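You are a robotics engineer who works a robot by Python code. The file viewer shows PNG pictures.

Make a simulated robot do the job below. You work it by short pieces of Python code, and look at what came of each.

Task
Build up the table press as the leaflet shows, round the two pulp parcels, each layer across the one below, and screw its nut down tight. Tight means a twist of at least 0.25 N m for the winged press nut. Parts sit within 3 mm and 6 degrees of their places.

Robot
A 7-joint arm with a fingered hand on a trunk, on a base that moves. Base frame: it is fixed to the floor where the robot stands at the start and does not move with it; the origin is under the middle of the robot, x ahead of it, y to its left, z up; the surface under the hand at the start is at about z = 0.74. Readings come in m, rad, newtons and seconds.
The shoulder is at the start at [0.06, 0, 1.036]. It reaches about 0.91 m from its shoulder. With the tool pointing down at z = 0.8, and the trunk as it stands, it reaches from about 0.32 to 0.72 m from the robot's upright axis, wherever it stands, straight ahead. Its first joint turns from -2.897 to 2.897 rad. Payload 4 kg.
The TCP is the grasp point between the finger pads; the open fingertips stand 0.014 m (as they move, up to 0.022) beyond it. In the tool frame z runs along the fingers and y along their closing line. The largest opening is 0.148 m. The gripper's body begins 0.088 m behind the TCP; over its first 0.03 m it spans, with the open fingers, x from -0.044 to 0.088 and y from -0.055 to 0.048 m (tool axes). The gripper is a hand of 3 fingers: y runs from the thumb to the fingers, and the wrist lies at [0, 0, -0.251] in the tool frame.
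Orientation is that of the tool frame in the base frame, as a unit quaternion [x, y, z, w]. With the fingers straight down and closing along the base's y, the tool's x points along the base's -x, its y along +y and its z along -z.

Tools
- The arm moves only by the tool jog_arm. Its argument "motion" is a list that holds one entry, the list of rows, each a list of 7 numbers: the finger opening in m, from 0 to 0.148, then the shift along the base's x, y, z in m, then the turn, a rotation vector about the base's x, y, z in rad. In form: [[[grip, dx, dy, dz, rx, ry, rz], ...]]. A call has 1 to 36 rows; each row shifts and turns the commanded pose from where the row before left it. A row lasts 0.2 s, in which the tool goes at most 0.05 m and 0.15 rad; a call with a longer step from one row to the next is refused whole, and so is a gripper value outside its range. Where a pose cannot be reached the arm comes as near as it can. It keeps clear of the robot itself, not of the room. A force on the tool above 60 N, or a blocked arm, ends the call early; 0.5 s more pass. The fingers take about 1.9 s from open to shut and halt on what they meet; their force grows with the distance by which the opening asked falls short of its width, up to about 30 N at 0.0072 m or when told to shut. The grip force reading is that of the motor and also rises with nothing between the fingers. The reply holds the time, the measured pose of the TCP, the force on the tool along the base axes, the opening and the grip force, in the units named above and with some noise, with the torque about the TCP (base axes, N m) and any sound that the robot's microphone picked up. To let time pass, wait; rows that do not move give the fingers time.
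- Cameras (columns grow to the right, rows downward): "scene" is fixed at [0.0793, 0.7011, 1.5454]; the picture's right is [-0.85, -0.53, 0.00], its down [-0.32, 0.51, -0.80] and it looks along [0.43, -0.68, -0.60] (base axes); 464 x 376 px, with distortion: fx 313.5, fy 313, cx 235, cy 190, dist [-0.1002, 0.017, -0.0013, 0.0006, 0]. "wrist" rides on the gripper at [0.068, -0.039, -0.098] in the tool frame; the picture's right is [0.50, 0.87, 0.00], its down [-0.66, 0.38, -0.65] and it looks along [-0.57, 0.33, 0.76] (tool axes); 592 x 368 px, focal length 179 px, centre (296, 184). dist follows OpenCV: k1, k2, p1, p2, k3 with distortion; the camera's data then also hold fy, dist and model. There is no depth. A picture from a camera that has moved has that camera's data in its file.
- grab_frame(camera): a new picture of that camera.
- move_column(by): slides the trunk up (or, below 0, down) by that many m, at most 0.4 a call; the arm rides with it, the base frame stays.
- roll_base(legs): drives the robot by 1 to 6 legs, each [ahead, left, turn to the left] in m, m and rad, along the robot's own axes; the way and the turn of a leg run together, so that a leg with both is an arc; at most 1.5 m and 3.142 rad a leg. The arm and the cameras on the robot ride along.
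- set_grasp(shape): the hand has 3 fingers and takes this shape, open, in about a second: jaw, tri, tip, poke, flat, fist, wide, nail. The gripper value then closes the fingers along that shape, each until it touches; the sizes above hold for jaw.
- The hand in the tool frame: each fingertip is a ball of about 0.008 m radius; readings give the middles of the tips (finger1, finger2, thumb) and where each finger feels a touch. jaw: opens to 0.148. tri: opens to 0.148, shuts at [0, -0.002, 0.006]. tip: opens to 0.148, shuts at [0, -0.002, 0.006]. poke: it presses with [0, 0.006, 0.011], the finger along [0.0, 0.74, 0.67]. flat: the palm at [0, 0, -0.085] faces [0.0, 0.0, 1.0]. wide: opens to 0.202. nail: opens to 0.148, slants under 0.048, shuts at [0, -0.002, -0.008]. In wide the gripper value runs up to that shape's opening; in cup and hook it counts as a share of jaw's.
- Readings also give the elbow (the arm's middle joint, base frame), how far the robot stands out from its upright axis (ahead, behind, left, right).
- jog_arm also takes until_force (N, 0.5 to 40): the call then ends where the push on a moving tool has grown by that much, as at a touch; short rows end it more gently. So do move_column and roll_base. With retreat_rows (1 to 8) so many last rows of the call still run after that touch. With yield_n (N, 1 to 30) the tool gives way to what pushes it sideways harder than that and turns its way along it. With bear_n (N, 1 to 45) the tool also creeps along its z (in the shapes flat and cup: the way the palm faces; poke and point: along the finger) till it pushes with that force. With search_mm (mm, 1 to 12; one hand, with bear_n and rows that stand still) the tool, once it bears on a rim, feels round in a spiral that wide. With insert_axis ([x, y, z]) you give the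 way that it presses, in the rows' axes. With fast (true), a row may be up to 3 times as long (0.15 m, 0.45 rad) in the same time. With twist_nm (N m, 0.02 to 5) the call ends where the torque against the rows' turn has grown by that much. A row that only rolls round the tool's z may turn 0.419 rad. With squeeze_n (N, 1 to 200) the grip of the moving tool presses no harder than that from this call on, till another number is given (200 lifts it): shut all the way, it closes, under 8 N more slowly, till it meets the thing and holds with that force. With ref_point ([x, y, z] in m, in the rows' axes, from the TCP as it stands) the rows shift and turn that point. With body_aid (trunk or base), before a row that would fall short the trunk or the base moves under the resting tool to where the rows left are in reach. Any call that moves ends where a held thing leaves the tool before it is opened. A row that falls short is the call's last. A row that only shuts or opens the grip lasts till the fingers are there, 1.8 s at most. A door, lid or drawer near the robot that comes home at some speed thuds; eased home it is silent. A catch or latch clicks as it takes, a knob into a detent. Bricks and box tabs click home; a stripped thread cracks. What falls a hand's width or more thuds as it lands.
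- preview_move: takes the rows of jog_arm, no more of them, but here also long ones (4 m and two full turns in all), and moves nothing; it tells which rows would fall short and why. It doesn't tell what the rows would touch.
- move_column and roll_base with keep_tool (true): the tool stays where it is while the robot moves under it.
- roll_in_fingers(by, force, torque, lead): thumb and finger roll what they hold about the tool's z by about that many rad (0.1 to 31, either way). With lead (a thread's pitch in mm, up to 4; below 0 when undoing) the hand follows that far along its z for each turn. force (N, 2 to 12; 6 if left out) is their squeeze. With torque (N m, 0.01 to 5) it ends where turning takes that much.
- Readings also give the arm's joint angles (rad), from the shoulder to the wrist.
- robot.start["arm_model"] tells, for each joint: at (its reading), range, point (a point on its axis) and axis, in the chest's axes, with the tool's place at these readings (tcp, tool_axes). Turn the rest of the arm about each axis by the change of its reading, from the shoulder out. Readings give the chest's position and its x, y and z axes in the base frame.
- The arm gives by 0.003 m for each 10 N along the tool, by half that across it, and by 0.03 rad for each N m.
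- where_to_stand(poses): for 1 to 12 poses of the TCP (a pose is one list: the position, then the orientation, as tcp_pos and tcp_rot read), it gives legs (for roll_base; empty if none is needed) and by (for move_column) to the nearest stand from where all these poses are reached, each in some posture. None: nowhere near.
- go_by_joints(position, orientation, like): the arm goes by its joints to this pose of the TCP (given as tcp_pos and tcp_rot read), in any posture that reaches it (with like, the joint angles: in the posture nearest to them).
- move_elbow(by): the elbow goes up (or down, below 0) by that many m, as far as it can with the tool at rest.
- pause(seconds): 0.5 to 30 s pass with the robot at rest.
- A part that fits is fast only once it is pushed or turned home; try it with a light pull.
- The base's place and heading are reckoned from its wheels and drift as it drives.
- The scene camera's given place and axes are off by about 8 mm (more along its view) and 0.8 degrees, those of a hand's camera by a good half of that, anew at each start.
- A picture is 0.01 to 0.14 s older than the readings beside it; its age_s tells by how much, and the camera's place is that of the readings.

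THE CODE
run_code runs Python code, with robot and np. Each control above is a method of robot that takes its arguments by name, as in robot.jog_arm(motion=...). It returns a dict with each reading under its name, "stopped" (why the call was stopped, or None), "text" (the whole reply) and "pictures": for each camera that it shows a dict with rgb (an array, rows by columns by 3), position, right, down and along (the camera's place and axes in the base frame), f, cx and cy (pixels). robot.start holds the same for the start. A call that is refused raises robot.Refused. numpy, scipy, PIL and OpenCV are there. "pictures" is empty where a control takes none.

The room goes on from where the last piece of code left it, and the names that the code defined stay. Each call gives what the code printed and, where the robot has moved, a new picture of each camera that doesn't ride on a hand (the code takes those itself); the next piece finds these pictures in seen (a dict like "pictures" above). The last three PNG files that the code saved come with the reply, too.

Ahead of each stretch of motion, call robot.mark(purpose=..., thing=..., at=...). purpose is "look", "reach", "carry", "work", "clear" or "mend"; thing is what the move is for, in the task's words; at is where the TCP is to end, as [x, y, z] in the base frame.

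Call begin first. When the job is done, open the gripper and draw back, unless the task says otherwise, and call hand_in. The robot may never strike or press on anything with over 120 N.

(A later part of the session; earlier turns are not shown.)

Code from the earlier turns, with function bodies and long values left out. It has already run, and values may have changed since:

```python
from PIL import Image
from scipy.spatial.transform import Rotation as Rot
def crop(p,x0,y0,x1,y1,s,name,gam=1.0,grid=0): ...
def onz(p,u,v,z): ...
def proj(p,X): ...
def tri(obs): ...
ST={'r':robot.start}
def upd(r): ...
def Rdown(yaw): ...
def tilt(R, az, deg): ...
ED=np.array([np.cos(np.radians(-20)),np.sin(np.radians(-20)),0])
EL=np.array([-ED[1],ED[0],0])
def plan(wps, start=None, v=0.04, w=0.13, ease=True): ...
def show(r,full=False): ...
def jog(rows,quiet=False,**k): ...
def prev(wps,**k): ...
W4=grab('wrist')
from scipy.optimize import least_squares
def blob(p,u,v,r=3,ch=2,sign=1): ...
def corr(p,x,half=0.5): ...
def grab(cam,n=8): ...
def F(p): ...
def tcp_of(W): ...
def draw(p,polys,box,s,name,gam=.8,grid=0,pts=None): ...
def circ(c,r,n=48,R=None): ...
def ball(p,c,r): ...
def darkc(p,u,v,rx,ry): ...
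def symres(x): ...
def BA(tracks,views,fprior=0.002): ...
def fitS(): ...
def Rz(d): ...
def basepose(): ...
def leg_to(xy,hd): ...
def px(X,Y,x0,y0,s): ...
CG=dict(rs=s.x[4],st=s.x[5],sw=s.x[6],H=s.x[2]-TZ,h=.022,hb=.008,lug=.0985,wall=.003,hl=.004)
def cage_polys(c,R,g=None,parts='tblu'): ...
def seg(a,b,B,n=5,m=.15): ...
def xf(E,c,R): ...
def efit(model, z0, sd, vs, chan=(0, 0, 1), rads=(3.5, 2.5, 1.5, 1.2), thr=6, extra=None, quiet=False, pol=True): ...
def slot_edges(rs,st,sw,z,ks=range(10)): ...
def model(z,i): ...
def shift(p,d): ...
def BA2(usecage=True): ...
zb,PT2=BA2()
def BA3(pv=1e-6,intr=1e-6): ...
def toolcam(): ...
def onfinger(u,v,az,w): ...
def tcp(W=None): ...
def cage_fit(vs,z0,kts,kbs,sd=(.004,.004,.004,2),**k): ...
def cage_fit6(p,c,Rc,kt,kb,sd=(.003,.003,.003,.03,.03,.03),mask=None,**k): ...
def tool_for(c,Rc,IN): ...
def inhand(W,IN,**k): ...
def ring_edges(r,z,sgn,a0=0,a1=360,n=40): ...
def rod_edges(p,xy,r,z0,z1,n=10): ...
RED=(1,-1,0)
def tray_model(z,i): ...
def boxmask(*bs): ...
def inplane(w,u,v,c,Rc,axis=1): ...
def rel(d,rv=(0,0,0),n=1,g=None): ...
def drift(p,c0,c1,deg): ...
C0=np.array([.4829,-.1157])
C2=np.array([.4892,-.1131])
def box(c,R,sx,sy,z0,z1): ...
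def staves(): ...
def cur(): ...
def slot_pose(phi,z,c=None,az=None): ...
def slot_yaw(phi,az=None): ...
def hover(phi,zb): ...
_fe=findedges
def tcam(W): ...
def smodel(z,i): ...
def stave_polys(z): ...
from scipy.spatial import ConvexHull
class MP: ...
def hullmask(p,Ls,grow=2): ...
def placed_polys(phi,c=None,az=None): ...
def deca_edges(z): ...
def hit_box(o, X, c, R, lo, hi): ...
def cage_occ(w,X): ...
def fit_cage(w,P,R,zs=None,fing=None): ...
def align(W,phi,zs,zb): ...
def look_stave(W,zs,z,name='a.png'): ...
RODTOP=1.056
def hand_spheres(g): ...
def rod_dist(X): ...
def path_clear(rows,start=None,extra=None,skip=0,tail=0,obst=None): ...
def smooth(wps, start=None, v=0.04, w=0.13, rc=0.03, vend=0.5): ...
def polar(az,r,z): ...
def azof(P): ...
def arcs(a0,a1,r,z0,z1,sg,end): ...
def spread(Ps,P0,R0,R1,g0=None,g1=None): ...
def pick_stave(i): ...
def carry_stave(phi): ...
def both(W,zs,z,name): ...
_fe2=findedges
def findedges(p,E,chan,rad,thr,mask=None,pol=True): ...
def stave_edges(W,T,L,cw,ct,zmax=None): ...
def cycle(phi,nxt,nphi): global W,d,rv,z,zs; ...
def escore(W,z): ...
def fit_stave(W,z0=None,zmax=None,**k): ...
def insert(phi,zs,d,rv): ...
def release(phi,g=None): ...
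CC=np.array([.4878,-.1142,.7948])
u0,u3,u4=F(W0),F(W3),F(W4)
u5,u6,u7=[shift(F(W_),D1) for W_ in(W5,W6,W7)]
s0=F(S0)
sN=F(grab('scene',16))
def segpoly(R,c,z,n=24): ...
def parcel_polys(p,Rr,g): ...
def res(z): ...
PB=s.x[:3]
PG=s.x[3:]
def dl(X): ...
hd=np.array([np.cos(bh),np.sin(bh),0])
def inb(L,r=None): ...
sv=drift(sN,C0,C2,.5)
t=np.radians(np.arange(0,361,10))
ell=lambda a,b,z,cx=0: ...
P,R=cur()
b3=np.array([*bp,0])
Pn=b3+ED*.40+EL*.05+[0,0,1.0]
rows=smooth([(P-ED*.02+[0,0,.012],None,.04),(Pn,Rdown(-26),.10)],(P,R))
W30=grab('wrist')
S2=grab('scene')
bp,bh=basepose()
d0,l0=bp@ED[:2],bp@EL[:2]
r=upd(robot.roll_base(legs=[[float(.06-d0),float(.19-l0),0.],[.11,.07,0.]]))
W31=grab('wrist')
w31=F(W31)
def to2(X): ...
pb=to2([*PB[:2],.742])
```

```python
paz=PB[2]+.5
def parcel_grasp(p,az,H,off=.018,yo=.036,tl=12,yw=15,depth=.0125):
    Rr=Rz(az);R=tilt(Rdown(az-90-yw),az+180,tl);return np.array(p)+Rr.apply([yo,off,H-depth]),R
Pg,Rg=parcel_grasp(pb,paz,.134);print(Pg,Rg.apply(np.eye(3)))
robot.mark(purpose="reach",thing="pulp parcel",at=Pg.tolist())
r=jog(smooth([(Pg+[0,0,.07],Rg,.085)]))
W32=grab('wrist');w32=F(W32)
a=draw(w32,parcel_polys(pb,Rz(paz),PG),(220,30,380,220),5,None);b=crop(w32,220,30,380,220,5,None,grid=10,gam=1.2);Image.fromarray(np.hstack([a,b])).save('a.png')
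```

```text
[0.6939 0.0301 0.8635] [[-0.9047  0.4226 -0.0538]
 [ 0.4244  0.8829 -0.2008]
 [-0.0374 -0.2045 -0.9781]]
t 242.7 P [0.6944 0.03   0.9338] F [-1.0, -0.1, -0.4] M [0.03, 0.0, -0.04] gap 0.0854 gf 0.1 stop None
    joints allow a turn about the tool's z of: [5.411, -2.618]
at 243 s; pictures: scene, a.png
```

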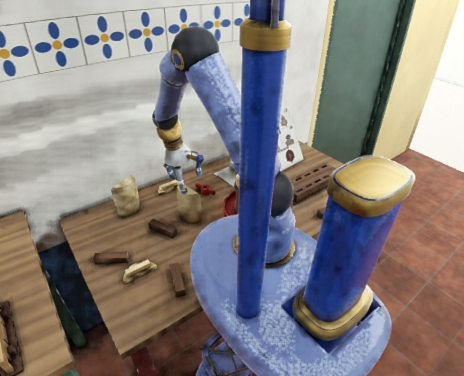

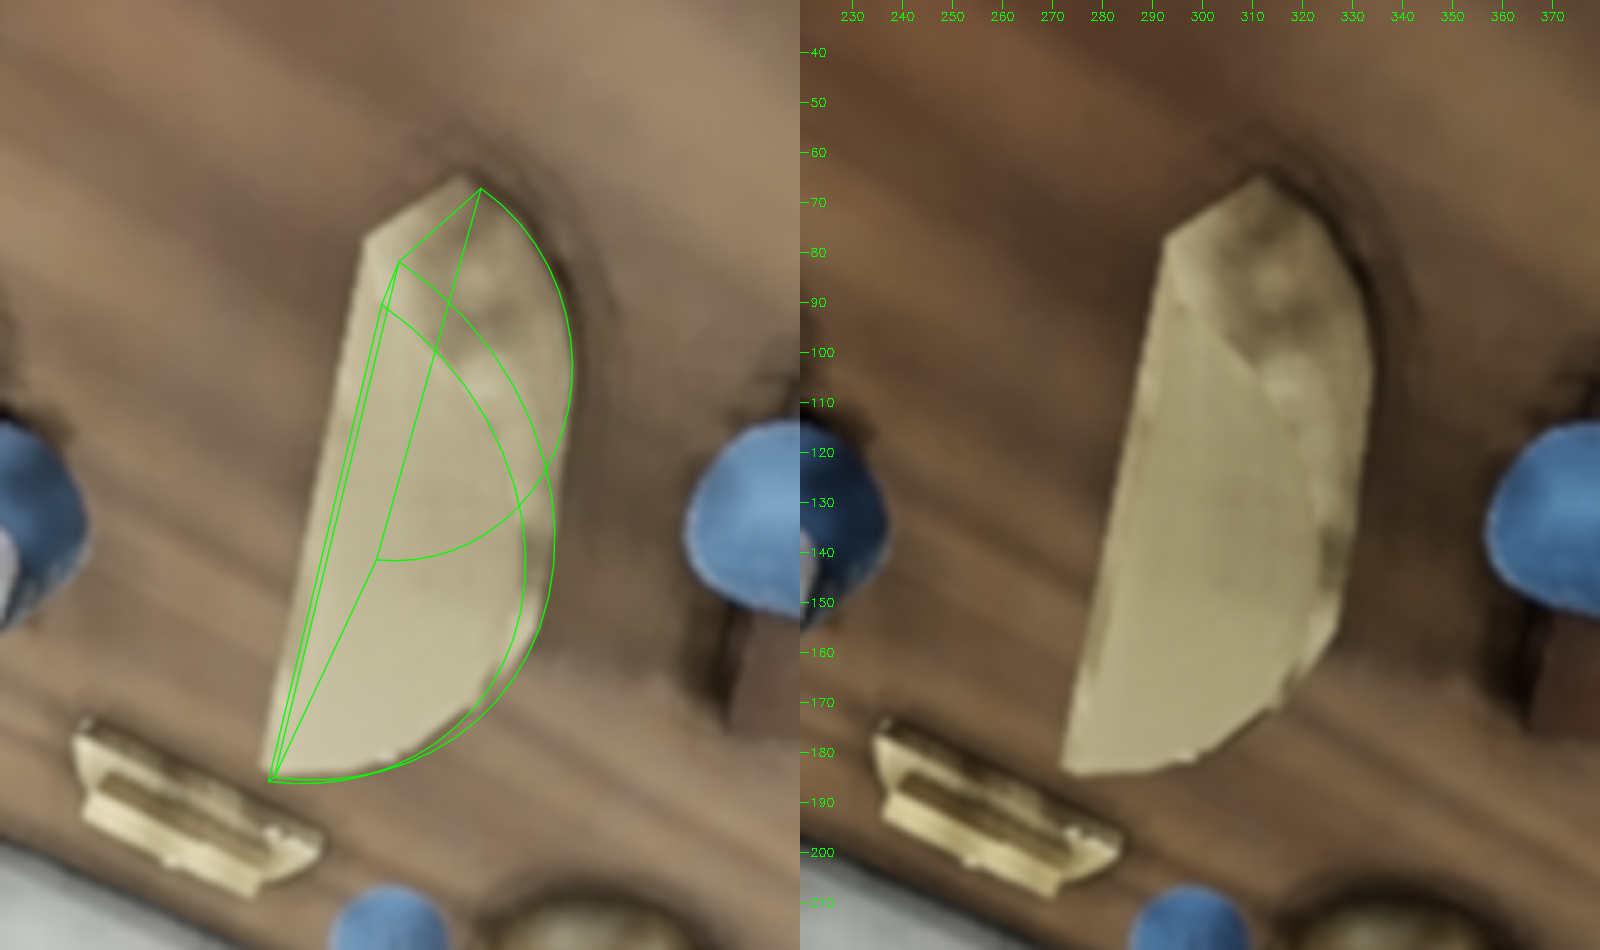

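```python
def hullE(p,V,step=4,hi=None):
    # silhouette samples of a convex solid, as (index a, index b, t)
    u=proj(p,V);h=ConvexHull(u).vertices;o=[];acc=0
    for a,b in zip(h,np.roll(h,-1)):
        L=np.linalg.norm(u[a]-u[b]);n=int((acc+L)//step);acc=(acc+L)%step
        o+=[(a,b,(k+.5)/n) for k in range(n)]
    return np.array(o)
def mkE(V,o):
    a=V[o[:,0].astype(int)];b=V[o[:,1].astype(int)];X=a+(b-a)*o[:,2:];T=(b-a)/np.linalg.norm(b-a,axis=1)[:,None]
    return np.c_[X,T,V.mean(0)-X]
def sfit(verts,z0,sd,vs,rads=(5,3,2,1.5),extraE=None,chan=None,thr=4,extra=None,quiet=False):
    # verts(z,i) -> list of vertex arrays (convex pieces)
    z0=np.array(z0,float);sd=np.array(sd,float);z=z0.copy()
    for rad in rads:
        os_=[[hullE(p,V) for V in verts(z,i)] for i,(p,m) in enumerate(vs)]
        def model(zz,i):
            E=[mkE(V,o) for V,o in zip(verts(zz,i),os_[i])]
            if extraE: E.append(extraE(zz,i))
            return np.vstack(E)
        fs=[findedges(p,model(z,i),chan,rad,thr,m) for i,(p,m) in enumerate(vs)]
        def res(y):
            zz=z0+y*sd;o=[(((proj(p,model(zz,i)[:,:3])-q)*n).sum(1))[ok]/.5 for i,((p,m),(ok,q,n)) in enumerate(zip(vs,fs))]
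            if extra: o.append(extra(zz))
            return np.concatenate(o+[y])
        s=least_squares(res,(z-z0)/sd,loss='cauchy');z=z0+s.x*sd
    if not quiet: print('fit',z,'\n  sd',np.sqrt(np.diag(np.linalg.inv(s.jac.T@s.jac)))*sd,[int(f[0].sum()) for f in fs],'med',round(.5*np.median(abs(s.fun[:-len(z)])),2))
    return z
def parcel_V(g):
    R,c,H,i1,i2,hs=g
    return np.vstack([segpoly(R-i1,c+i2,0,16)[:-1],segpoly(R,c,hs,16)[:-1],segpoly(R,c,H-hs,16)[:-1],segpoly(R-i1,c+i2,H,16)[:-1]])
def parcel_polys(p,Rr,g):
    V=parcel_V(g).reshape(4,16,3);L=[np.vstack([v,v[:1]]) for v in V[1:]]+[V[:,0],V[:,-1]]
    return [np.array(p)+Rr.apply(l) for l in L]
def polyE(L,B=(0,0,0),n=1): return np.vstack([seg(a,b,B,n,.5 if n==1 else .15) for a,b in zip(L[:-1],L[1:])])
def fingermask(W,grow=3):
    P,R=tcp_of(W);w=F(W);S=hand_spheres(W['r']['finger_gap'])[:27];X=P+R.apply(S[:,:3]);u=proj(w,X);rad=1.25*S[:,3]*w['f']/np.maximum((X-w['position'])@w['along'],.02)+grow
    return lambda q,E:(np.linalg.norm(q[:,None]-u[None],axis=2)>rad[None]).all(1)&(q[:,1]<330)
x4,x5=drift(u4,C0,C2,.5),drift(u5,C0,C2,.5)
def pv(z,i):
    off=np.zeros(3) if i==0 else np.r_[z[10+3*(i-1):13+3*(i-1)]]
    return [z[:3]+off+Rz(z[3]).apply(parcel_V(z[4:10]))]
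def pe(z,i):
    V=pv(z,i)[0][48:];return polyE(V) if i!=2 else np.vstack([polyE(V),seg(V[0],V[-1],[0,0,0],8)])
zp=sfit(pv,[*(pb+[-.001,0,0]),paz+1,.059,.010,.134,.004,.004,.008]+[0]*9,[.004,.004,.001,3,.003,.004,.004,.002,.002,.003]+[.001]*3+[.003,.003,.001]*2,[(w32,None),(w31,None),(x4,fingermask(W4)),(x5,None)],extraE=pe)
PG=zp[4:10];pb=zp[:3];paz=zp[3]
a=draw(w32,parcel_polys(pb,Rz(paz),PG),(260,50,350,200),6,None);b=draw(x4,parcel_polys(pb+zp[13:16],Rz(paz),PG),(370,0,470,150),6,None);Image.fromarray(np.hstack([a,b])).save('a.png')
```

```text
fit [ 0.7032 -0.0078  0.7426 80.5836  0.0575  0.0084  0.1343  0.0051  0.0052  0.0104  0.0002 -0.     -0.0005  0.0006  0.001  -0.0003  0.001   0.0002
  0.0001] 
  sd [0.0005 0.0005 0.0013 0.1651 0.0005 0.0004 0.0011 0.0002 0.0003 0.0009 0.0005 0.0003 0.0011 0.0007 0.0003 0.001  0.0005 0.0009 0.0009] [85, 57, 59, 49] med 0.14
at 243 s; pictures: a.png
```

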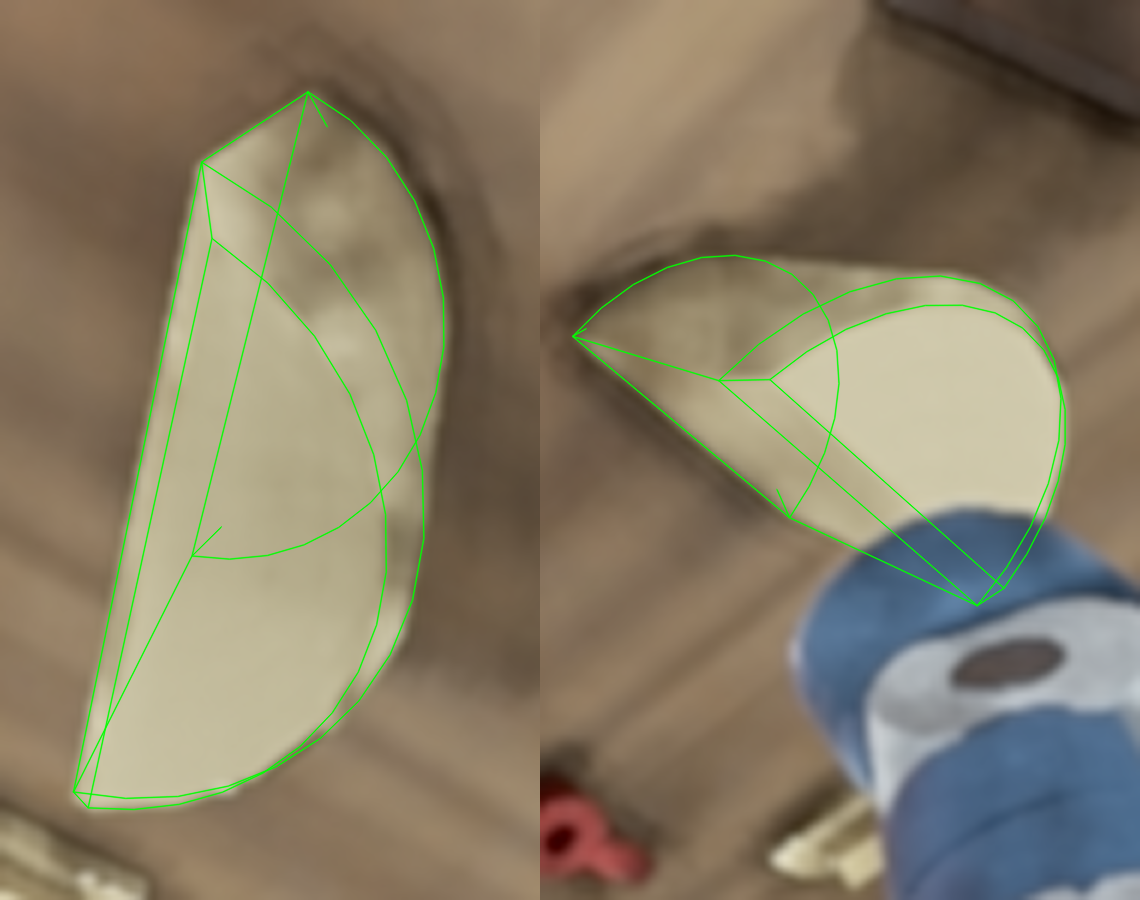

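```python
def hand_spheres3(rs):
    S=[hand_spheres(2*r-.016)[9*k:9*k+9] for k,r in enumerate(rs)];return np.vstack(S+[hand_spheres(.05)[27:]])
FD=np.array([[np.cos(np.radians(a)),np.sin(np.radians(a)),0] for a in(30,150,-90)])
def evalg(**k):
    P,R=parcel_grasp([0,0,0],0,PG[2],**k);rs=[];B=[]
    for e in FD:
        for r_ in np.arange(.082,.007,-.0005):
            X=P+R.apply(e*r_+[0,0,.005])
            if X[0]>PG[1]-.0075 and np.hypot(*X[:2])<PG[0]+.0075: break
        rs.append(r_);B.append(X-[0,0,PG[2]])
    B=np.array(B);drop=.9505-(.9255+B[:2,2].min())
    o=[]
    for add in(0,.008):
        S=hand_spheres3(np.array(rs)+add);X=P+R.apply(S[:,:3])+[CC[0]+.001,CC[1],.791+drop];o.append((rod_dist(X)-S[:,3]).min())
    print(k,'r',np.round(rs,3),'balls',B.round(3).tolist(),'drop',round(drop,3),'clear',np.round(o,4))
for k in(dict(),dict(tl=10,yo=.038,off=.02),dict(tl=12,yo=.038,off=.02,yw=15),dict(tl=14,yo=.038,off=.016,yw=20),dict(tl=12,yo=.040,off=.016,yw=15),dict(tl=9,yo=.042,off=.018,yw=15)): evalg(depth=.014,**k)
```

```text
{'depth': 0.014} r [0.026 0.061 0.036] balls [[0.053, 0.037, -0.023], [0.05, -0.041, -0.022], [0.001, 0.027, -0.012]] drop 0.048 clear [0.0063 0.0063]
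{'depth': 0.014, 'tl': 10, 'yo': 0.038, 'off': 0.02} r [0.023 0.06  0.038] balls [[0.053, 0.037, -0.022], [0.052, -0.038, -0.022], [0.001, 0.03, -0.013]] drop 0.047 clear [0.0051 0.0051]
{'depth': 0.014, 'tl': 12, 'yo': 0.038, 'off': 0.02, 'yw': 15} r [0.023 0.06  0.038] balls [[0.053, 0.037, -0.022], [0.052, -0.038, -0.022], [0.001, 0.03, -0.011]] drop 0.047 clear [0.0086 0.0086]
{'depth': 0.014, 'tl': 14, 'yo': 0.038, 'off': 0.016, 'yw': 20} r [0.026 0.061 0.039] balls [[0.056, 0.033, -0.024], [0.047, -0.045, -0.021], [0.001, 0.029, -0.01]] drop 0.049 clear [0.0115 0.0115]
{'depth': 0.014, 'tl': 12, 'yo': 0.04, 'off': 0.016, 'yw': 15} r [0.024 0.055 0.04 ] balls [[0.056, 0.033, -0.022], [0.053, -0.038, -0.022], [0.001, 0.026, -0.011]] drop 0.047 clear [0.0092 0.0092]
{'depth': 0.014, 'tl': 9, 'yo': 0.042, 'off': 0.018, 'yw': 15} r [0.021 0.054 0.042] balls [[0.056, 0.033, -0.021], [0.055, -0.034, -0.021], [0.001, 0.029, -0.013]] drop 0.046 clear [0.006 0.006]
at 243 s; pictures: none, as the robot has not moved
```

```python
def parcel_grasp(p,az,H,off=.018,yo=.036,tl=12,yw=15,depth=.014,la=0):
    Rr=Rz(az);R=tilt(Rdown(az-90-yw),az+180+la,tl);return np.array(p)+Rr.apply([yo,off,H-depth]),R
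out=[]
rr=np.arange(.082,.007,-.0005)
import itertools
for off,yo,tl,yw,la in itertools.product((.010,.014,.018,.022,.026),(.034,.038,.042,.046),(8,10,12,14),(-10,-5,0,5,10,15),(0,15,30)):
    P,R=parcel_grasp([0,0,0],0,PG[2],off,yo,tl,yw,.014,la);rs=[];B=[]
    for e in FD:
        X=P+R.apply(e*rr[:,None]+[0,0,.005]);k=np.argmax((X[:,0]>PG[1]-.0075)&(np.hypot(X[:,0],X[:,1])<PG[0]+.0075));rs.append(rr[k]);B.append(X[k]-[0,0,PG[2]])
    B=np.array(B);dz=-.013-B[:,2].max();drop=.9505-(.9255+B[:2,2].min()+dz)
    S=hand_spheres3(np.array(rs)+.004);X=P+R.apply(S[:,:3])+[CC[0]+.001,CC[1],.791+drop+dz];cl=(rod_dist(X)-S[:,3]).min()
    if cl>.005 and drop<.053: out.append((np.ptp(rs),drop,cl,(off,yo,tl,yw,la),np.round(rs,3),dz,B.round(3).tolist()))
out.sort(key=lambda a:a[0]+a[1])
for o in out[:8]: print(np.round(o[:3],4),*o[3:])
```

```text
[0.022  0.0452 0.0055] (0.026, 0.042, 8, -5, 30) [0.018 0.04  0.04 ] 0.0008429269052889748 [[0.049, 0.042, -0.021], [0.064, -0.007, -0.019], [0.001, 0.022, -0.014]]
[0.0225 0.0454 0.0054] (0.022, 0.042, 8, 0, 30) [0.02  0.043 0.04 ] 0.001069978985035495 [[0.051, 0.039, -0.021], [0.063, -0.016, -0.019], [0.001, 0.022, -0.014]]
[0.0225 0.0455 0.0052] (0.018, 0.042, 8, 5, 30) [0.022 0.045 0.04 ] 0.0013341811721680873 [[0.054, 0.036, -0.022], [0.06, -0.023, -0.018], [0.001, 0.021, -0.014]]
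[0.022  0.047  0.0055] (0.026, 0.042, 10, -5, 30) [0.018 0.04  0.04 ] -0.0004497984077215956 [[0.049, 0.042, -0.022], [0.064, -0.008, -0.02], [0.001, 0.022, -0.013]]
[0.022  0.0472 0.0054] (0.022, 0.042, 10, 0, 30) [0.021 0.043 0.04 ] -0.00016650242874658057 [[0.052, 0.04, -0.022], [0.063, -0.016, -0.019], [0.001, 0.022, -0.013]]
[0.0245 0.0451 0.0054] (0.026, 0.038, 8, -5, 30) [0.021 0.046 0.036] 0.0013474615658735627 [[0.046, 0.045, -0.021], [0.064, -0.012, -0.02], [0.001, 0.023, -0.014]]
[0.0225 0.0474 0.0052] (0.01, 0.042, 10, 15, 30) [0.025 0.047 0.042] 0.0007669509983641836 [[0.059, 0.027, -0.023], [0.054, -0.036, -0.017], [0.001, 0.021, -0.014]]
[0.0225 0.0474 0.0051] (0.014, 0.042, 10, 10, 30) [0.024 0.046 0.041] 0.00047012768112199115 [[0.056, 0.032, -0.023], [0.057, -0.03, -0.018], [0.001, 0.021, -0.013]]
at 243 s; pictures: none, as the robot has not moved
```

```python
PK=dict(off=.018,yo=.042,tl=10,yw=8,la=20,depth=.0155);evalg(**PK)
Pg,Rg=parcel_grasp(pb,paz,PG[2],**PK)
r=jog(smooth([(Pg+[0,0,.035],Rg,.10),(Pg,None,None)],v=.025),quiet=True);print(np.array(r['tcp_pos'])-Pg)
r=jog(rel([0,0,0],g=0.,n=4));print(r['fingertips'])
W33=grab('wrist');w33=F(W33)
def parcel_fit6(W,p,Rr,sd=(.003,.003,.002,.03,.03,.06),rads=(6,4,3,2,1.5),mask=None):
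    V0=parcel_V(PG);pv=lambda z,i:[z[:3]+(Rot.from_rotvec(z[3:])*Rr).apply(V0-[.03,0,.12])]
    pe=lambda z,i:np.vstack([polyE(pv(z,i)[0][48:]),seg(pv(z,i)[0][48],pv(z,i)[0][63],[0,0,0],8)])
    fm=fingermask(W);m=fm if mask is None else (lambda u,E:fm(u,E)&mask(u,E))
    z=sfit(pv,[*(p+Rr.apply([.03,0,.12])),0,0,0],sd,[(F(W),m)],rads=rads,extraE=pe);Rn=Rot.from_rotvec(z[3:])*Rr;pn=z[:3]-Rn.apply([.03,0,.12])
    print('parcel',pn,Rn.as_euler('xyz',degrees=True));return pn,Rn
p33,R33=parcel_fit6(W33,pb,Rz(paz))
def side(w,L,bx,s,name): Image.fromarray(np.hstack([draw(w,L,bx,s,None),crop(w,*bx,s,None,gam=1)])).save(name)
side(w33,parcel_polys(p33,R33,PG),(200,50,400,290),4,'a.png')
```

```text
{'off': 0.018, 'yo': 0.042, 'tl': 10, 'yw': 8, 'la': 20, 'depth': 0.0155} r [0.022 0.048 0.041] balls [[0.054, 0.035, -0.024], [0.059, -0.027, -0.021], [0.001, 0.024, -0.014]] drop 0.049 clear [0.0071 0.0089]
[-0.0003 -0.0012 -0.0012]
t 246.8 P [0.6921 0.0356 0.86  ] F [-0.5, -0.2, 0.1] M [0.0, -0.03, -0.03] gap 0.0589 gf 0.1 stop None
    mean force: [0.09, -0.05, -0.14]
    touch: [[0.0169, 0.0071, 0.0072], -, -]
    joints allow a turn about the tool's z of: [5.585, -2.443]
[[0.0209, 0.0112, 0.0058], [-0.0409, 0.0239, 0.0064], [-0.0007, -0.0387, 0.0061]]
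fit [ 0.7092  0.0214  0.8624  0.0054  0.0021 -0.011 ] 
  sd [0.0002 0.0001 0.0002 0.002  0.0026 0.0023] [92] med 0.25
parcel [ 0.7037 -0.0075  0.7423] [ 0.1725 -0.2829 79.9545]
at 247 s; pictures: scene, a.png
```

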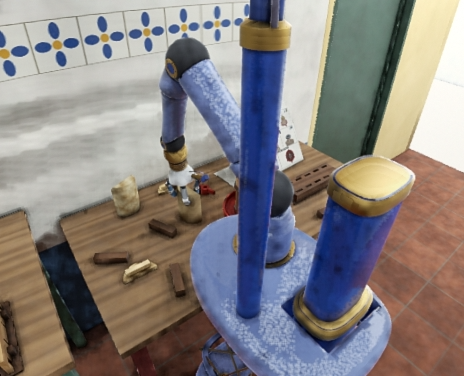

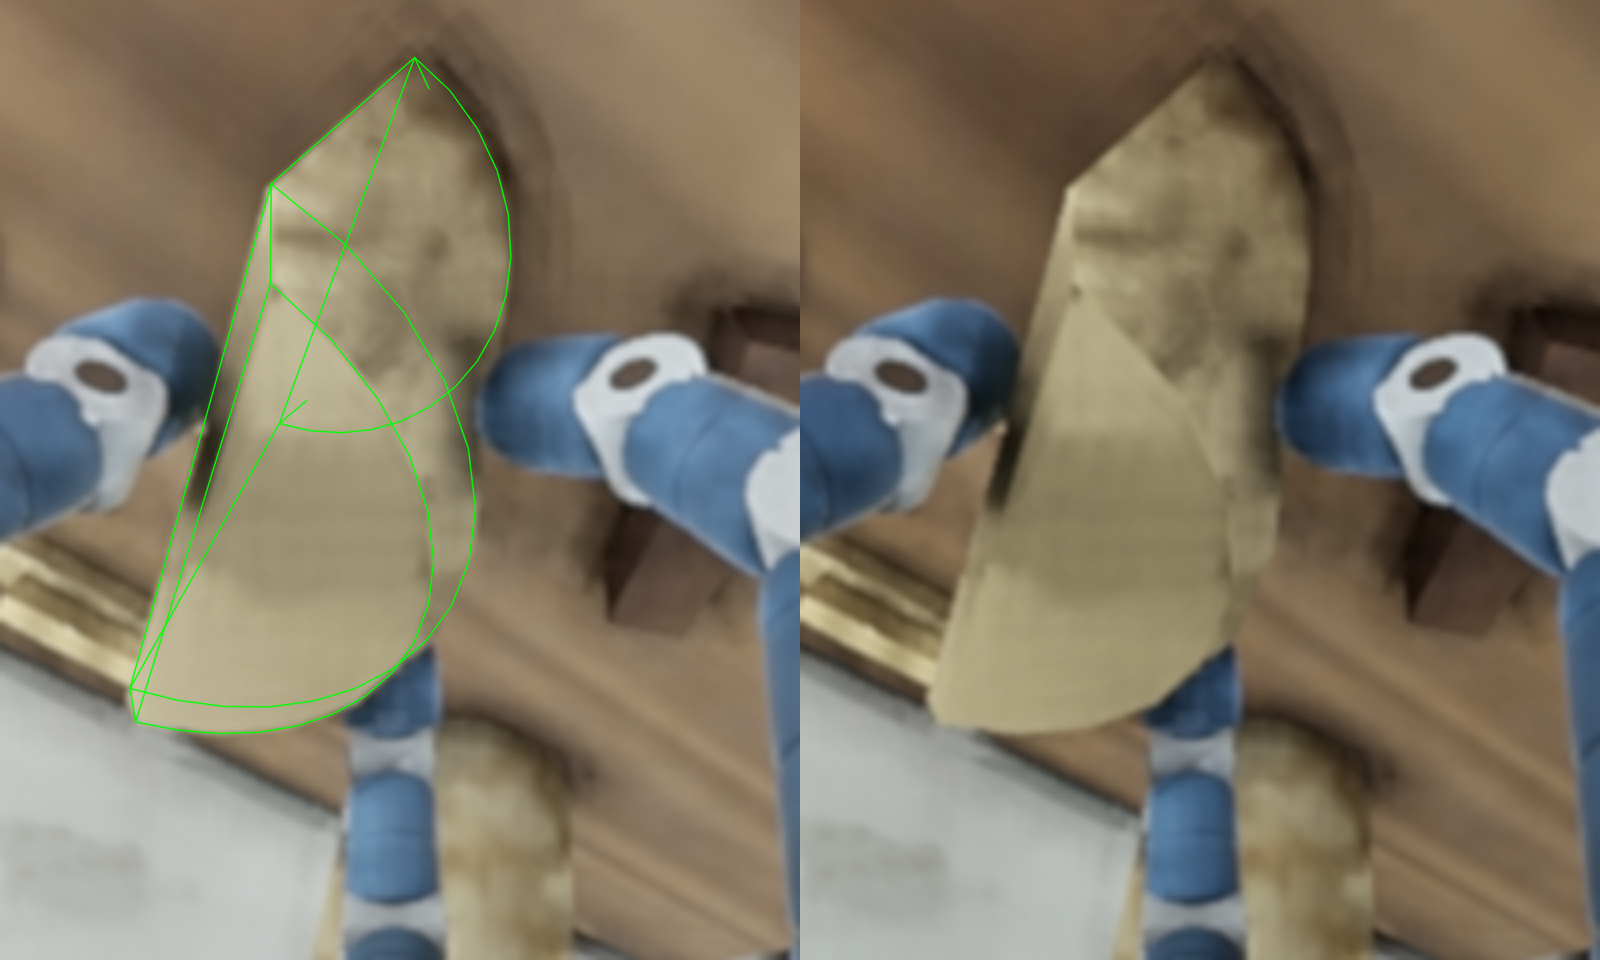

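```python
r=jog(rel([0,0,0],g=0.,n=3));print(r['fingertips'])
assert r['grasp_force']>15
robot.mark(purpose="carry",thing="pulp parcel",at=(Pg+[0,0,.03]).tolist())
r=jog(rel([0,0,.003])+rel([0,0,.007])+rel([0,0,.02],n=2));print(r['fingertips'])
W34=grab('wrist');w34=F(W34)
p34,R34=parcel_fit6(W34,p33+[0,0,.03],R33,rads=(10,8,6,4,3,2,1.5),sd=(.005,.005,.004,.06,.06,.1))
side(w34,parcel_polys(p34,R34,PG),(200,50,400,290),4,'a.png')
```

```text
t 248.5 P [0.6923 0.0357 0.8597] F [0.0, -0.1, -2.5] M [0.08, 0.1, 0.04] gap 0.0544 gf 30.4 stop None
    mean force: [-0.42, 0.56, -0.33]
    touch: [[0.0146, 0.0065, 0.0073], [-0.034, 0.0185, 0.0063], [-0.0004, -0.0312, 0.0037]]
    joints allow a turn about the tool's z of: [5.585, -2.443]
[[0.0181, 0.0108, 0.0052], [-0.0361, 0.022, 0.0047], [-0.0002, -0.0347, 0.0052]]
t 249.9 P [0.6929 0.0358 0.8919] F [-0.1, 0.0, -5.2] M [0.05, 0.07, 0.02] gap 0.0544 gf 30.4 stop None
    touch: [[0.0151, 0.007, 0.0079], [-0.035, 0.0177, 0.0057], [0.0002, -0.0305, 0.0042]]
    joints allow a turn about the tool's z of: [5.585, -2.443]
[[0.0181, 0.0108, 0.0052], [-0.0361, 0.022, 0.0047], [-0.0002, -0.0347, 0.0052]]
fit [ 0.7083  0.0237  0.8949 -0.0123  0.0059 -0.0162] 
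  sd [0.0002 0.0001 0.0002 0.0024 0.0031 0.0022] [86] med 0.25
parcel [ 0.7016 -0.0066  0.7752] [ 0.3772  0.4716 79.0254]
at 250 s; pictures: scene, a.png
```

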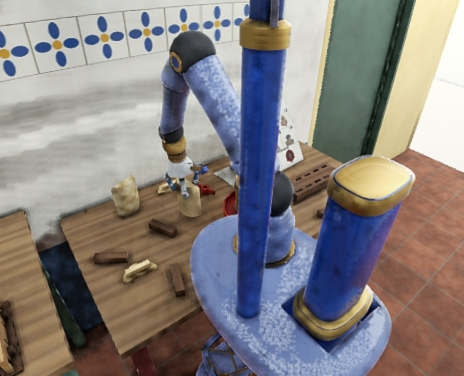

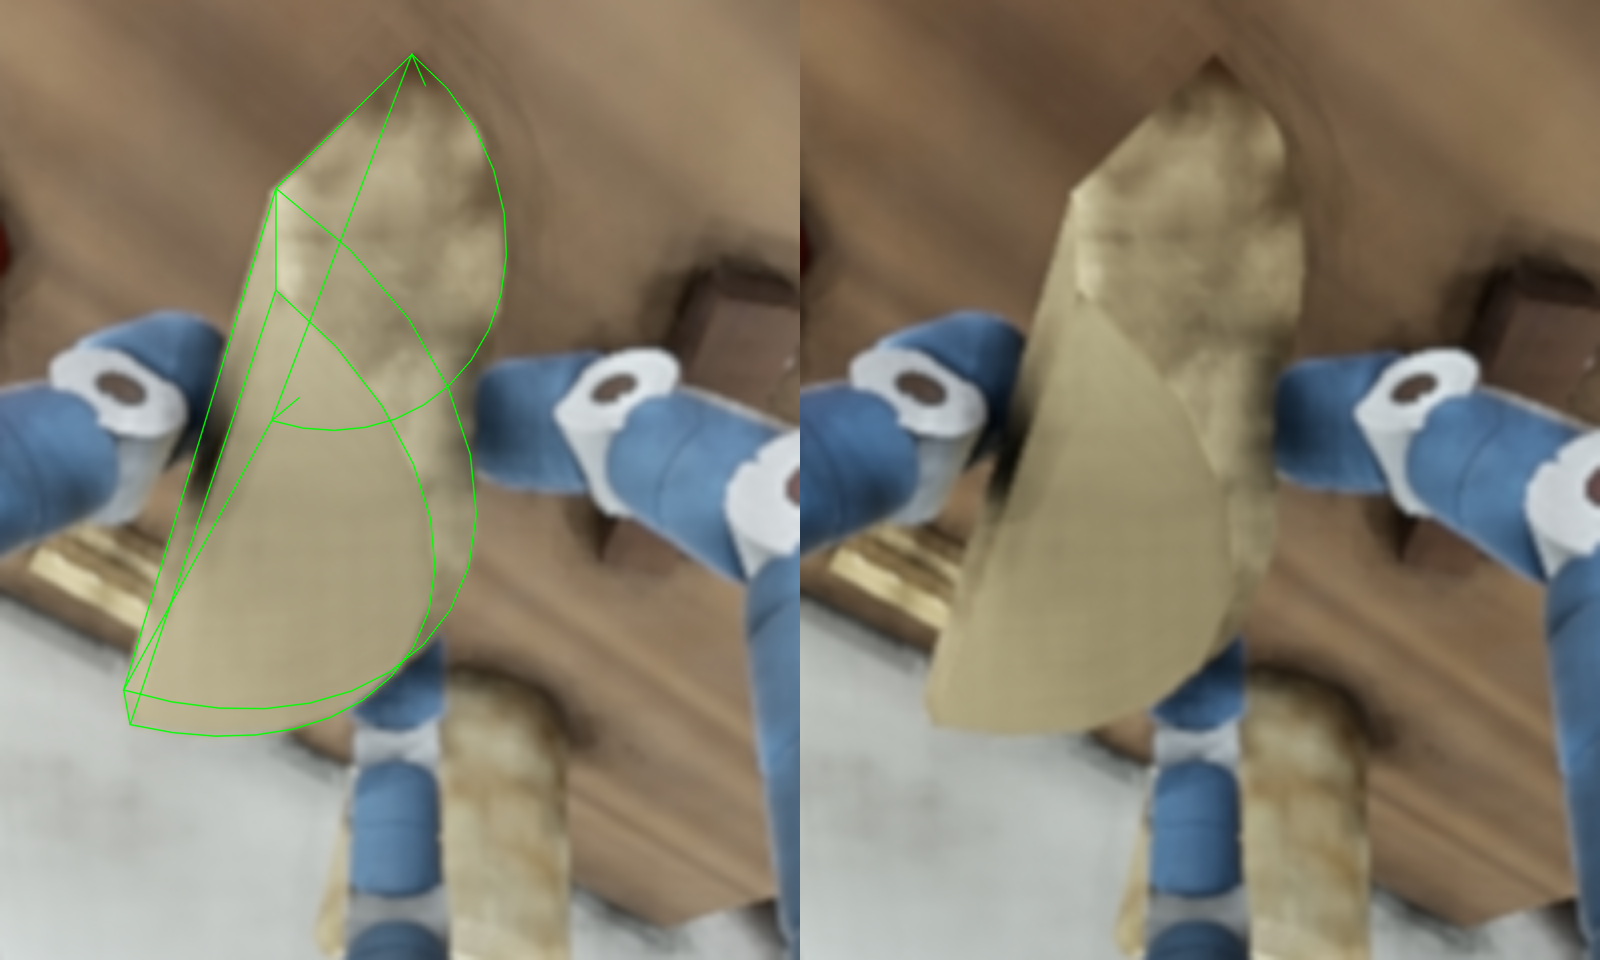

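```python
P,R=tcp_of(W34);PIN=(R.inv().apply(p34-P),R.inv()*R34)
CC=np.array([.4880,-.1150,.7947]);CAZ=69.5
ua=Rz(CAZ).apply([1,0,0]);Pt,Rt=tool_for(CC*[1,1,0]+ua*.016+[0,0,.958],Rz(CAZ),PIN)
P,R=cur();mid=Pt+(P-Pt)*[.55,.55,0]+[0,0,.0]
wp=[(P+[-.01,0,.07],None,None),(mid,Rt,None),(Pt,None,None)];prev(wp)
robot.mark(purpose="carry",thing="pulp parcel",at=tool_for(CC*[1,1,0]+[0,0,.838],Rz(CAZ),PIN)[0].tolist())
r=jog(smooth(wp,v=.035,vend=.4))
W35=grab('wrist');w35=F(W35);P,R=tcp_of(W35)
p35,R35=parcel_fit6(W35,P+R.apply(PIN[0]),R*PIN[1],rads=(3,2,1.5))
def stave_tops(c,az): 
    return [Rz(az+18+36*k).apply(np.array([[1,1,0],[1,-1,0],[-1,-1,0],[-1,1,0],[1,1,0]])*[.0027,.0144,0]+[CG['rs'],0,.1458])+c for k in range(10)]
def rod_polys(c): return [circ([*c[:2],RODTOP],.007),circ([*c[:2],.791],.007),circ([*c[:2],.8075],.122)]
side(w35,parcel_polys(p35,R35,PG)+stave_tops(CC,CAZ)+rod_polys(CC),(130,0,400,290),3,'a.png')
```

```text
every row is in reach
fingertips at the last pose, as now bent (base frame): [[0.481, -0.04, 1.066], [0.533, -0.054, 1.069], [0.475, -0.088, 1.075]]
t 252.9 P [ 0.4899 -0.0545  1.0762] F [-0.1, -0.2, -4.8] M [0.08, 0.08, 0.0] gap 0.0536 gf 29.9 stop None
    touch: [[0.0151, 0.0079, 0.0079], [-0.0346, 0.0175, 0.0066], [0.0002, -0.0315, 0.0035]]
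    joints allow a turn about the tool's z of: [4.887, -2.269]
fit [ 0.5039 -0.07    1.079  -0.0167  0.0046 -0.0272] 
  sd [0.0002 0.0001 0.0002 0.002  0.0029 0.0023] [86] med 0.23
parcel [ 0.4918 -0.1     0.9596] [-0.0023  1.0866 68.0005]
at 253 s; pictures: scene, a.png
```

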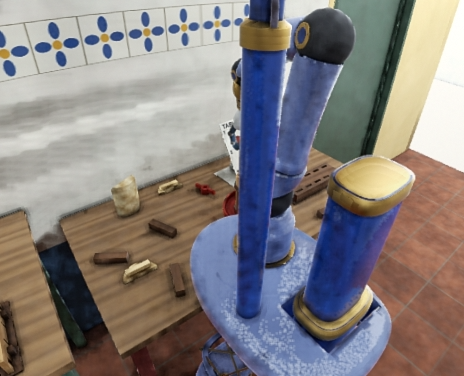

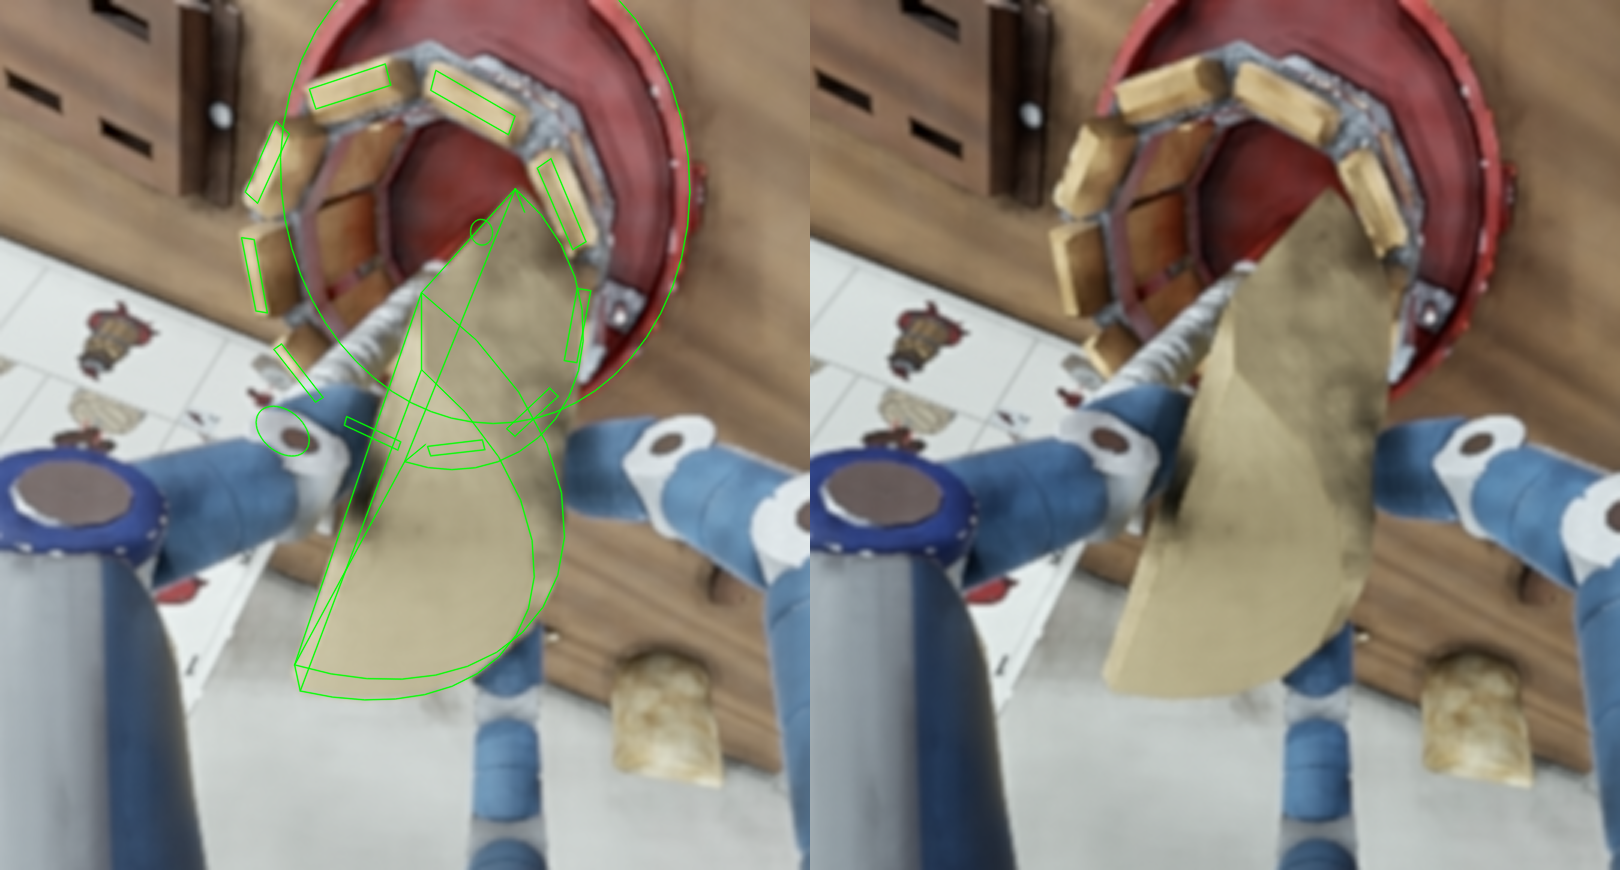

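```python
_fe3=findedges
def findedges(p,E,chan,rad,thr,mask=None,pol=True):
    if not(isinstance(chan,str) and chan=='red'): return _fe3(p,E,chan,rad,thr,mask,pol)
    k=np.linalg.norm(E[:,6:9],axis=1)>.5;ok=np.zeros(len(E),bool);q=np.zeros((len(E),2));n=q.copy()
    ok[k],q[k],n[k]=_fe(p,E[k],RED,rad,6,mask,True)
    ok[~k],q[~k],n[~k]=_fe2(p,E[~k],None,rad,thr,mask,True)
    return ok,q,n
def fit_press(W,occ=(),sd=(.002,.002,.001,.5),rads=(3,2,1.5),rodz=(.90,1.045),quiet=False):
    w=F(W);fm=fingermask(W);hs=hullmask(w,occ,grow=2.5)
    Est=np.vstack([polyE(t,n=4) for t in stave_tops(np.zeros(3),0)])
    Etr=ring_edges(.1222,.0128,-1,n=120)
    def model(z,i):
        Er=rod_edges(w,z[:2],.0072,*rodz,n=14);Er[:,6:]=0
        return np.vstack([xf(np.vstack([Est,Etr]),z[:3],Rz(z[3])),Er])
    def mask(u,E):
        X=E[:,:3];ok=fm(u,E);o=w['position']
        for h in hs: ok&=~h.contains_points(u)
        rad=np.linalg.norm(X[:,:2]-CC[:2],axis=1)
        for f in range(16,360,36):
            p,a=slot_pose(f,.791);ok&=~(hit_box(o,X,p,Rz(a),[-.011,-.027,0],[.011,.027,.153])&(X[:,2]<.935))
        ok&=~(hit_box(o,X,CC,Rz(0),[-.009,-.009,0],[.009,.009,.262])&(rad>.02))
        return ok
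    z=efit(model,[*CC,CAZ],sd,[(w,mask)],chan='red',rads=rads,thr=5,quiet=quiet);return z
zq=fit_press(W35,[parcel_polys(p35,R35,PG)])
def align_to(W,p,Rr,pt,Rt):
    P,R=tcp_of(W);dR=Rt*Rr.inv();return pt+dR.apply(P-p)-P,dR.as_rotvec()
ua=Rz(zq[3]).apply([1,0,0])
d,rv=align_to(W35,p35,R35,zq[:3]*[1,1,0]+ua*.001+[0,0,.953],Rz(zq[3]));print(d,rv)
side(w35,stave_tops(zq[:3],zq[3])+rod_polys(zq[:3]),(190,0,380,160),4,'a.png')
```

```text
fit [ 0.4889 -0.115   0.7954 69.7425] 
  sd [0.0001 0.0002 0.0004 0.0993] n [125] med 0.31
[-0.0047 -0.0163 -0.0058] [ 0.0177 -0.0068  0.0304]
at 253 s; pictures: a.png
```

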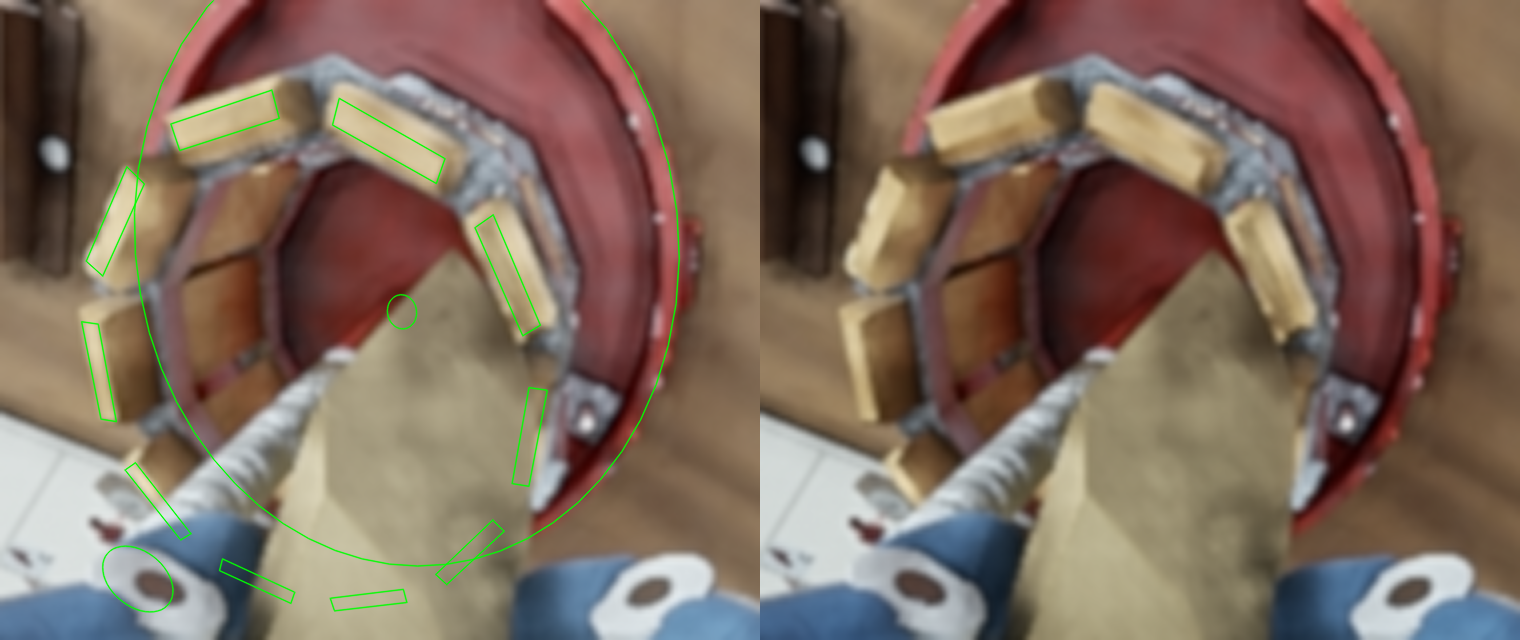

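```python
CC=np.array([.4887,-.115,.795]);CAZ=69.6
r=jog(rel(d,rv,n=3)+rel([0,0,-.063],n=13),until_force=5)
W36=grab('wrist');w36=F(W36);P,R=tcp_of(W36)
P35,R35t=tcp_of(W35);PIN=(R35t.inv().apply(p35-P35),R35t.inv()*R35)
p36,R36=parcel_fit6(W36,P+R.apply(PIN[0]),R*PIN[1],rads=(3,2,1.5))
zq=fit_press(W36,[parcel_polys(p36,R36,PG)])
print(Rz(-zq[3]).apply(p36-zq[:3]),P+R.apply(np.array(r['fingertips'])))
side(w36,parcel_polys(p36,R36,PG)+stave_tops(zq[:3],zq[3])+rod_polys(zq[:3]),(130,0,400,290),3,'a.png')
```

```text
t 255.7 P [ 0.486  -0.0708  1.0426] F [1.5, 2.2, -5.0] M [0.17, 0.01, 0.06] gap 0.0535 gf 30.0 stop stopped in row 11: the force on the tool changed by as much as was asked; the commanded pose now lies on the row's line, as far along as the tool got
    touch: [[0.0144, 0.0072, 0.0079], [-0.0343, 0.017, 0.0041], [-0.0004, -0.0315, 0.0036]]
    joints allow a turn about the tool's z of: [4.887, -2.269]
    stopped in row 11: the force on the tool changed by as much as was asked; the commanded pose now lies on the row's line, as far along as the tool got
fit [ 0.5004 -0.0895  1.0469  0.0044 -0.0021 -0.0181] 
  sd [0.0002 0.0001 0.0002 0.0022 0.003  0.0022] [86] med 0.19
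parcel [ 0.4893 -0.1171  0.9269] [ 0.0569 -0.1166 68.3634]
fit [ 0.4896 -0.1167  0.7959 69.8104] 
  sd [0.0001 0.0001 0.0003 0.082 ] n [117] med 0.39
[-0.0005  0.0001  0.131 ] [[ 0.4765 -0.0568  1.0364]
 [ 0.5264 -0.0691  1.0387]
 [ 0.4704 -0.1057  1.0437]]
at 256 s; pictures: scene, a.png
```

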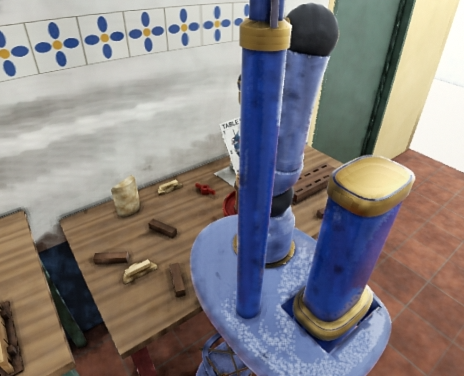

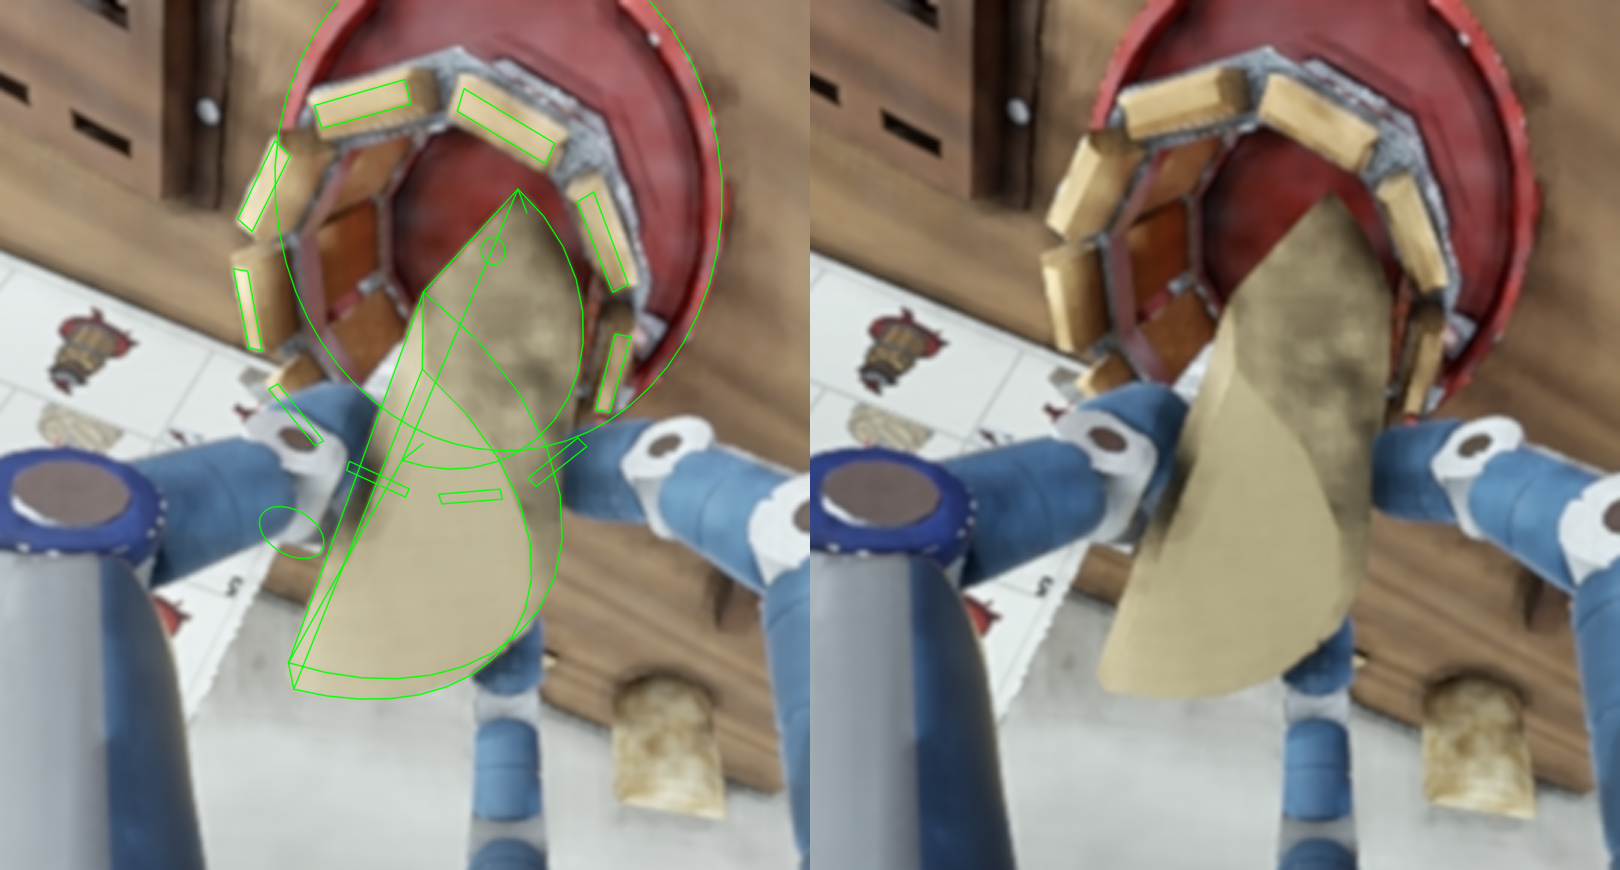

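```python
ua=Rz(zq[3]).apply([1,0,0])
d,rv=align_to(W36,p36,R36,zq[:3]*[1,1,0]+ua*.0018+[0,0,p36[2]],Rz(zq[3]));print(d,rv)
r=jog(rel(d,rv,n=1)+rel([0,0,-.045],n=9),until_force=6)
W36=grab('wrist');w36=F(W36);P,R=tcp_of(W36)
p36,R36=parcel_fit6(W36,P+R.apply(PIN[0]),R*PIN[1],rads=(3,2,1.5))
zq=fit_press(W36,[parcel_polys(p36,R36,PG)])
print(Rz(-zq[3]).apply(p36-zq[:3]),P+R.apply(np.array(r['fingertips'])))
side(w36,parcel_polys(p36,R36,PG)+stave_tops(zq[:3],zq[3])+rod_polys(zq[:3]),(130,0,400,290),3,'a.png')
```

```text
[-0.0003  0.0023 -0.0001] [-0.0023 -0.0002  0.0253]
t 258.7 P [ 0.4866 -0.0686  0.996 ] F [0.7, -0.1, -4.5] M [0.17, 0.05, 0.02] gap 0.053 gf 29.8 stop None
    touch: [[0.0134, 0.0066, 0.0091], [-0.034, 0.0139, 0.005], [-0.0006, -0.0326, 0.0053]]
    joints allow a turn about the tool's z of: [4.887, -2.094]
fit [ 0.5016 -0.087   0.9981  0.0061  0.0017 -0.0199] 
  sd [0.0003 0.0002 0.0003 0.0025 0.0039 0.0034] [78] med 0.48
parcel [ 0.4915 -0.1147  0.878 ] [ 0.0431 -0.21   70.1217]
fit [ 0.4893 -0.116   0.7946 69.8993] 
  sd [0.0001 0.0001 0.0002 0.0949] n [105] med 0.34
[ 0.0019 -0.0016  0.0835] [[ 0.477  -0.0555  0.9875]
 [ 0.5261 -0.0674  0.9919]
 [ 0.4714 -0.1042  0.9956]]
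at 259 s; pictures: scene, a.png
```

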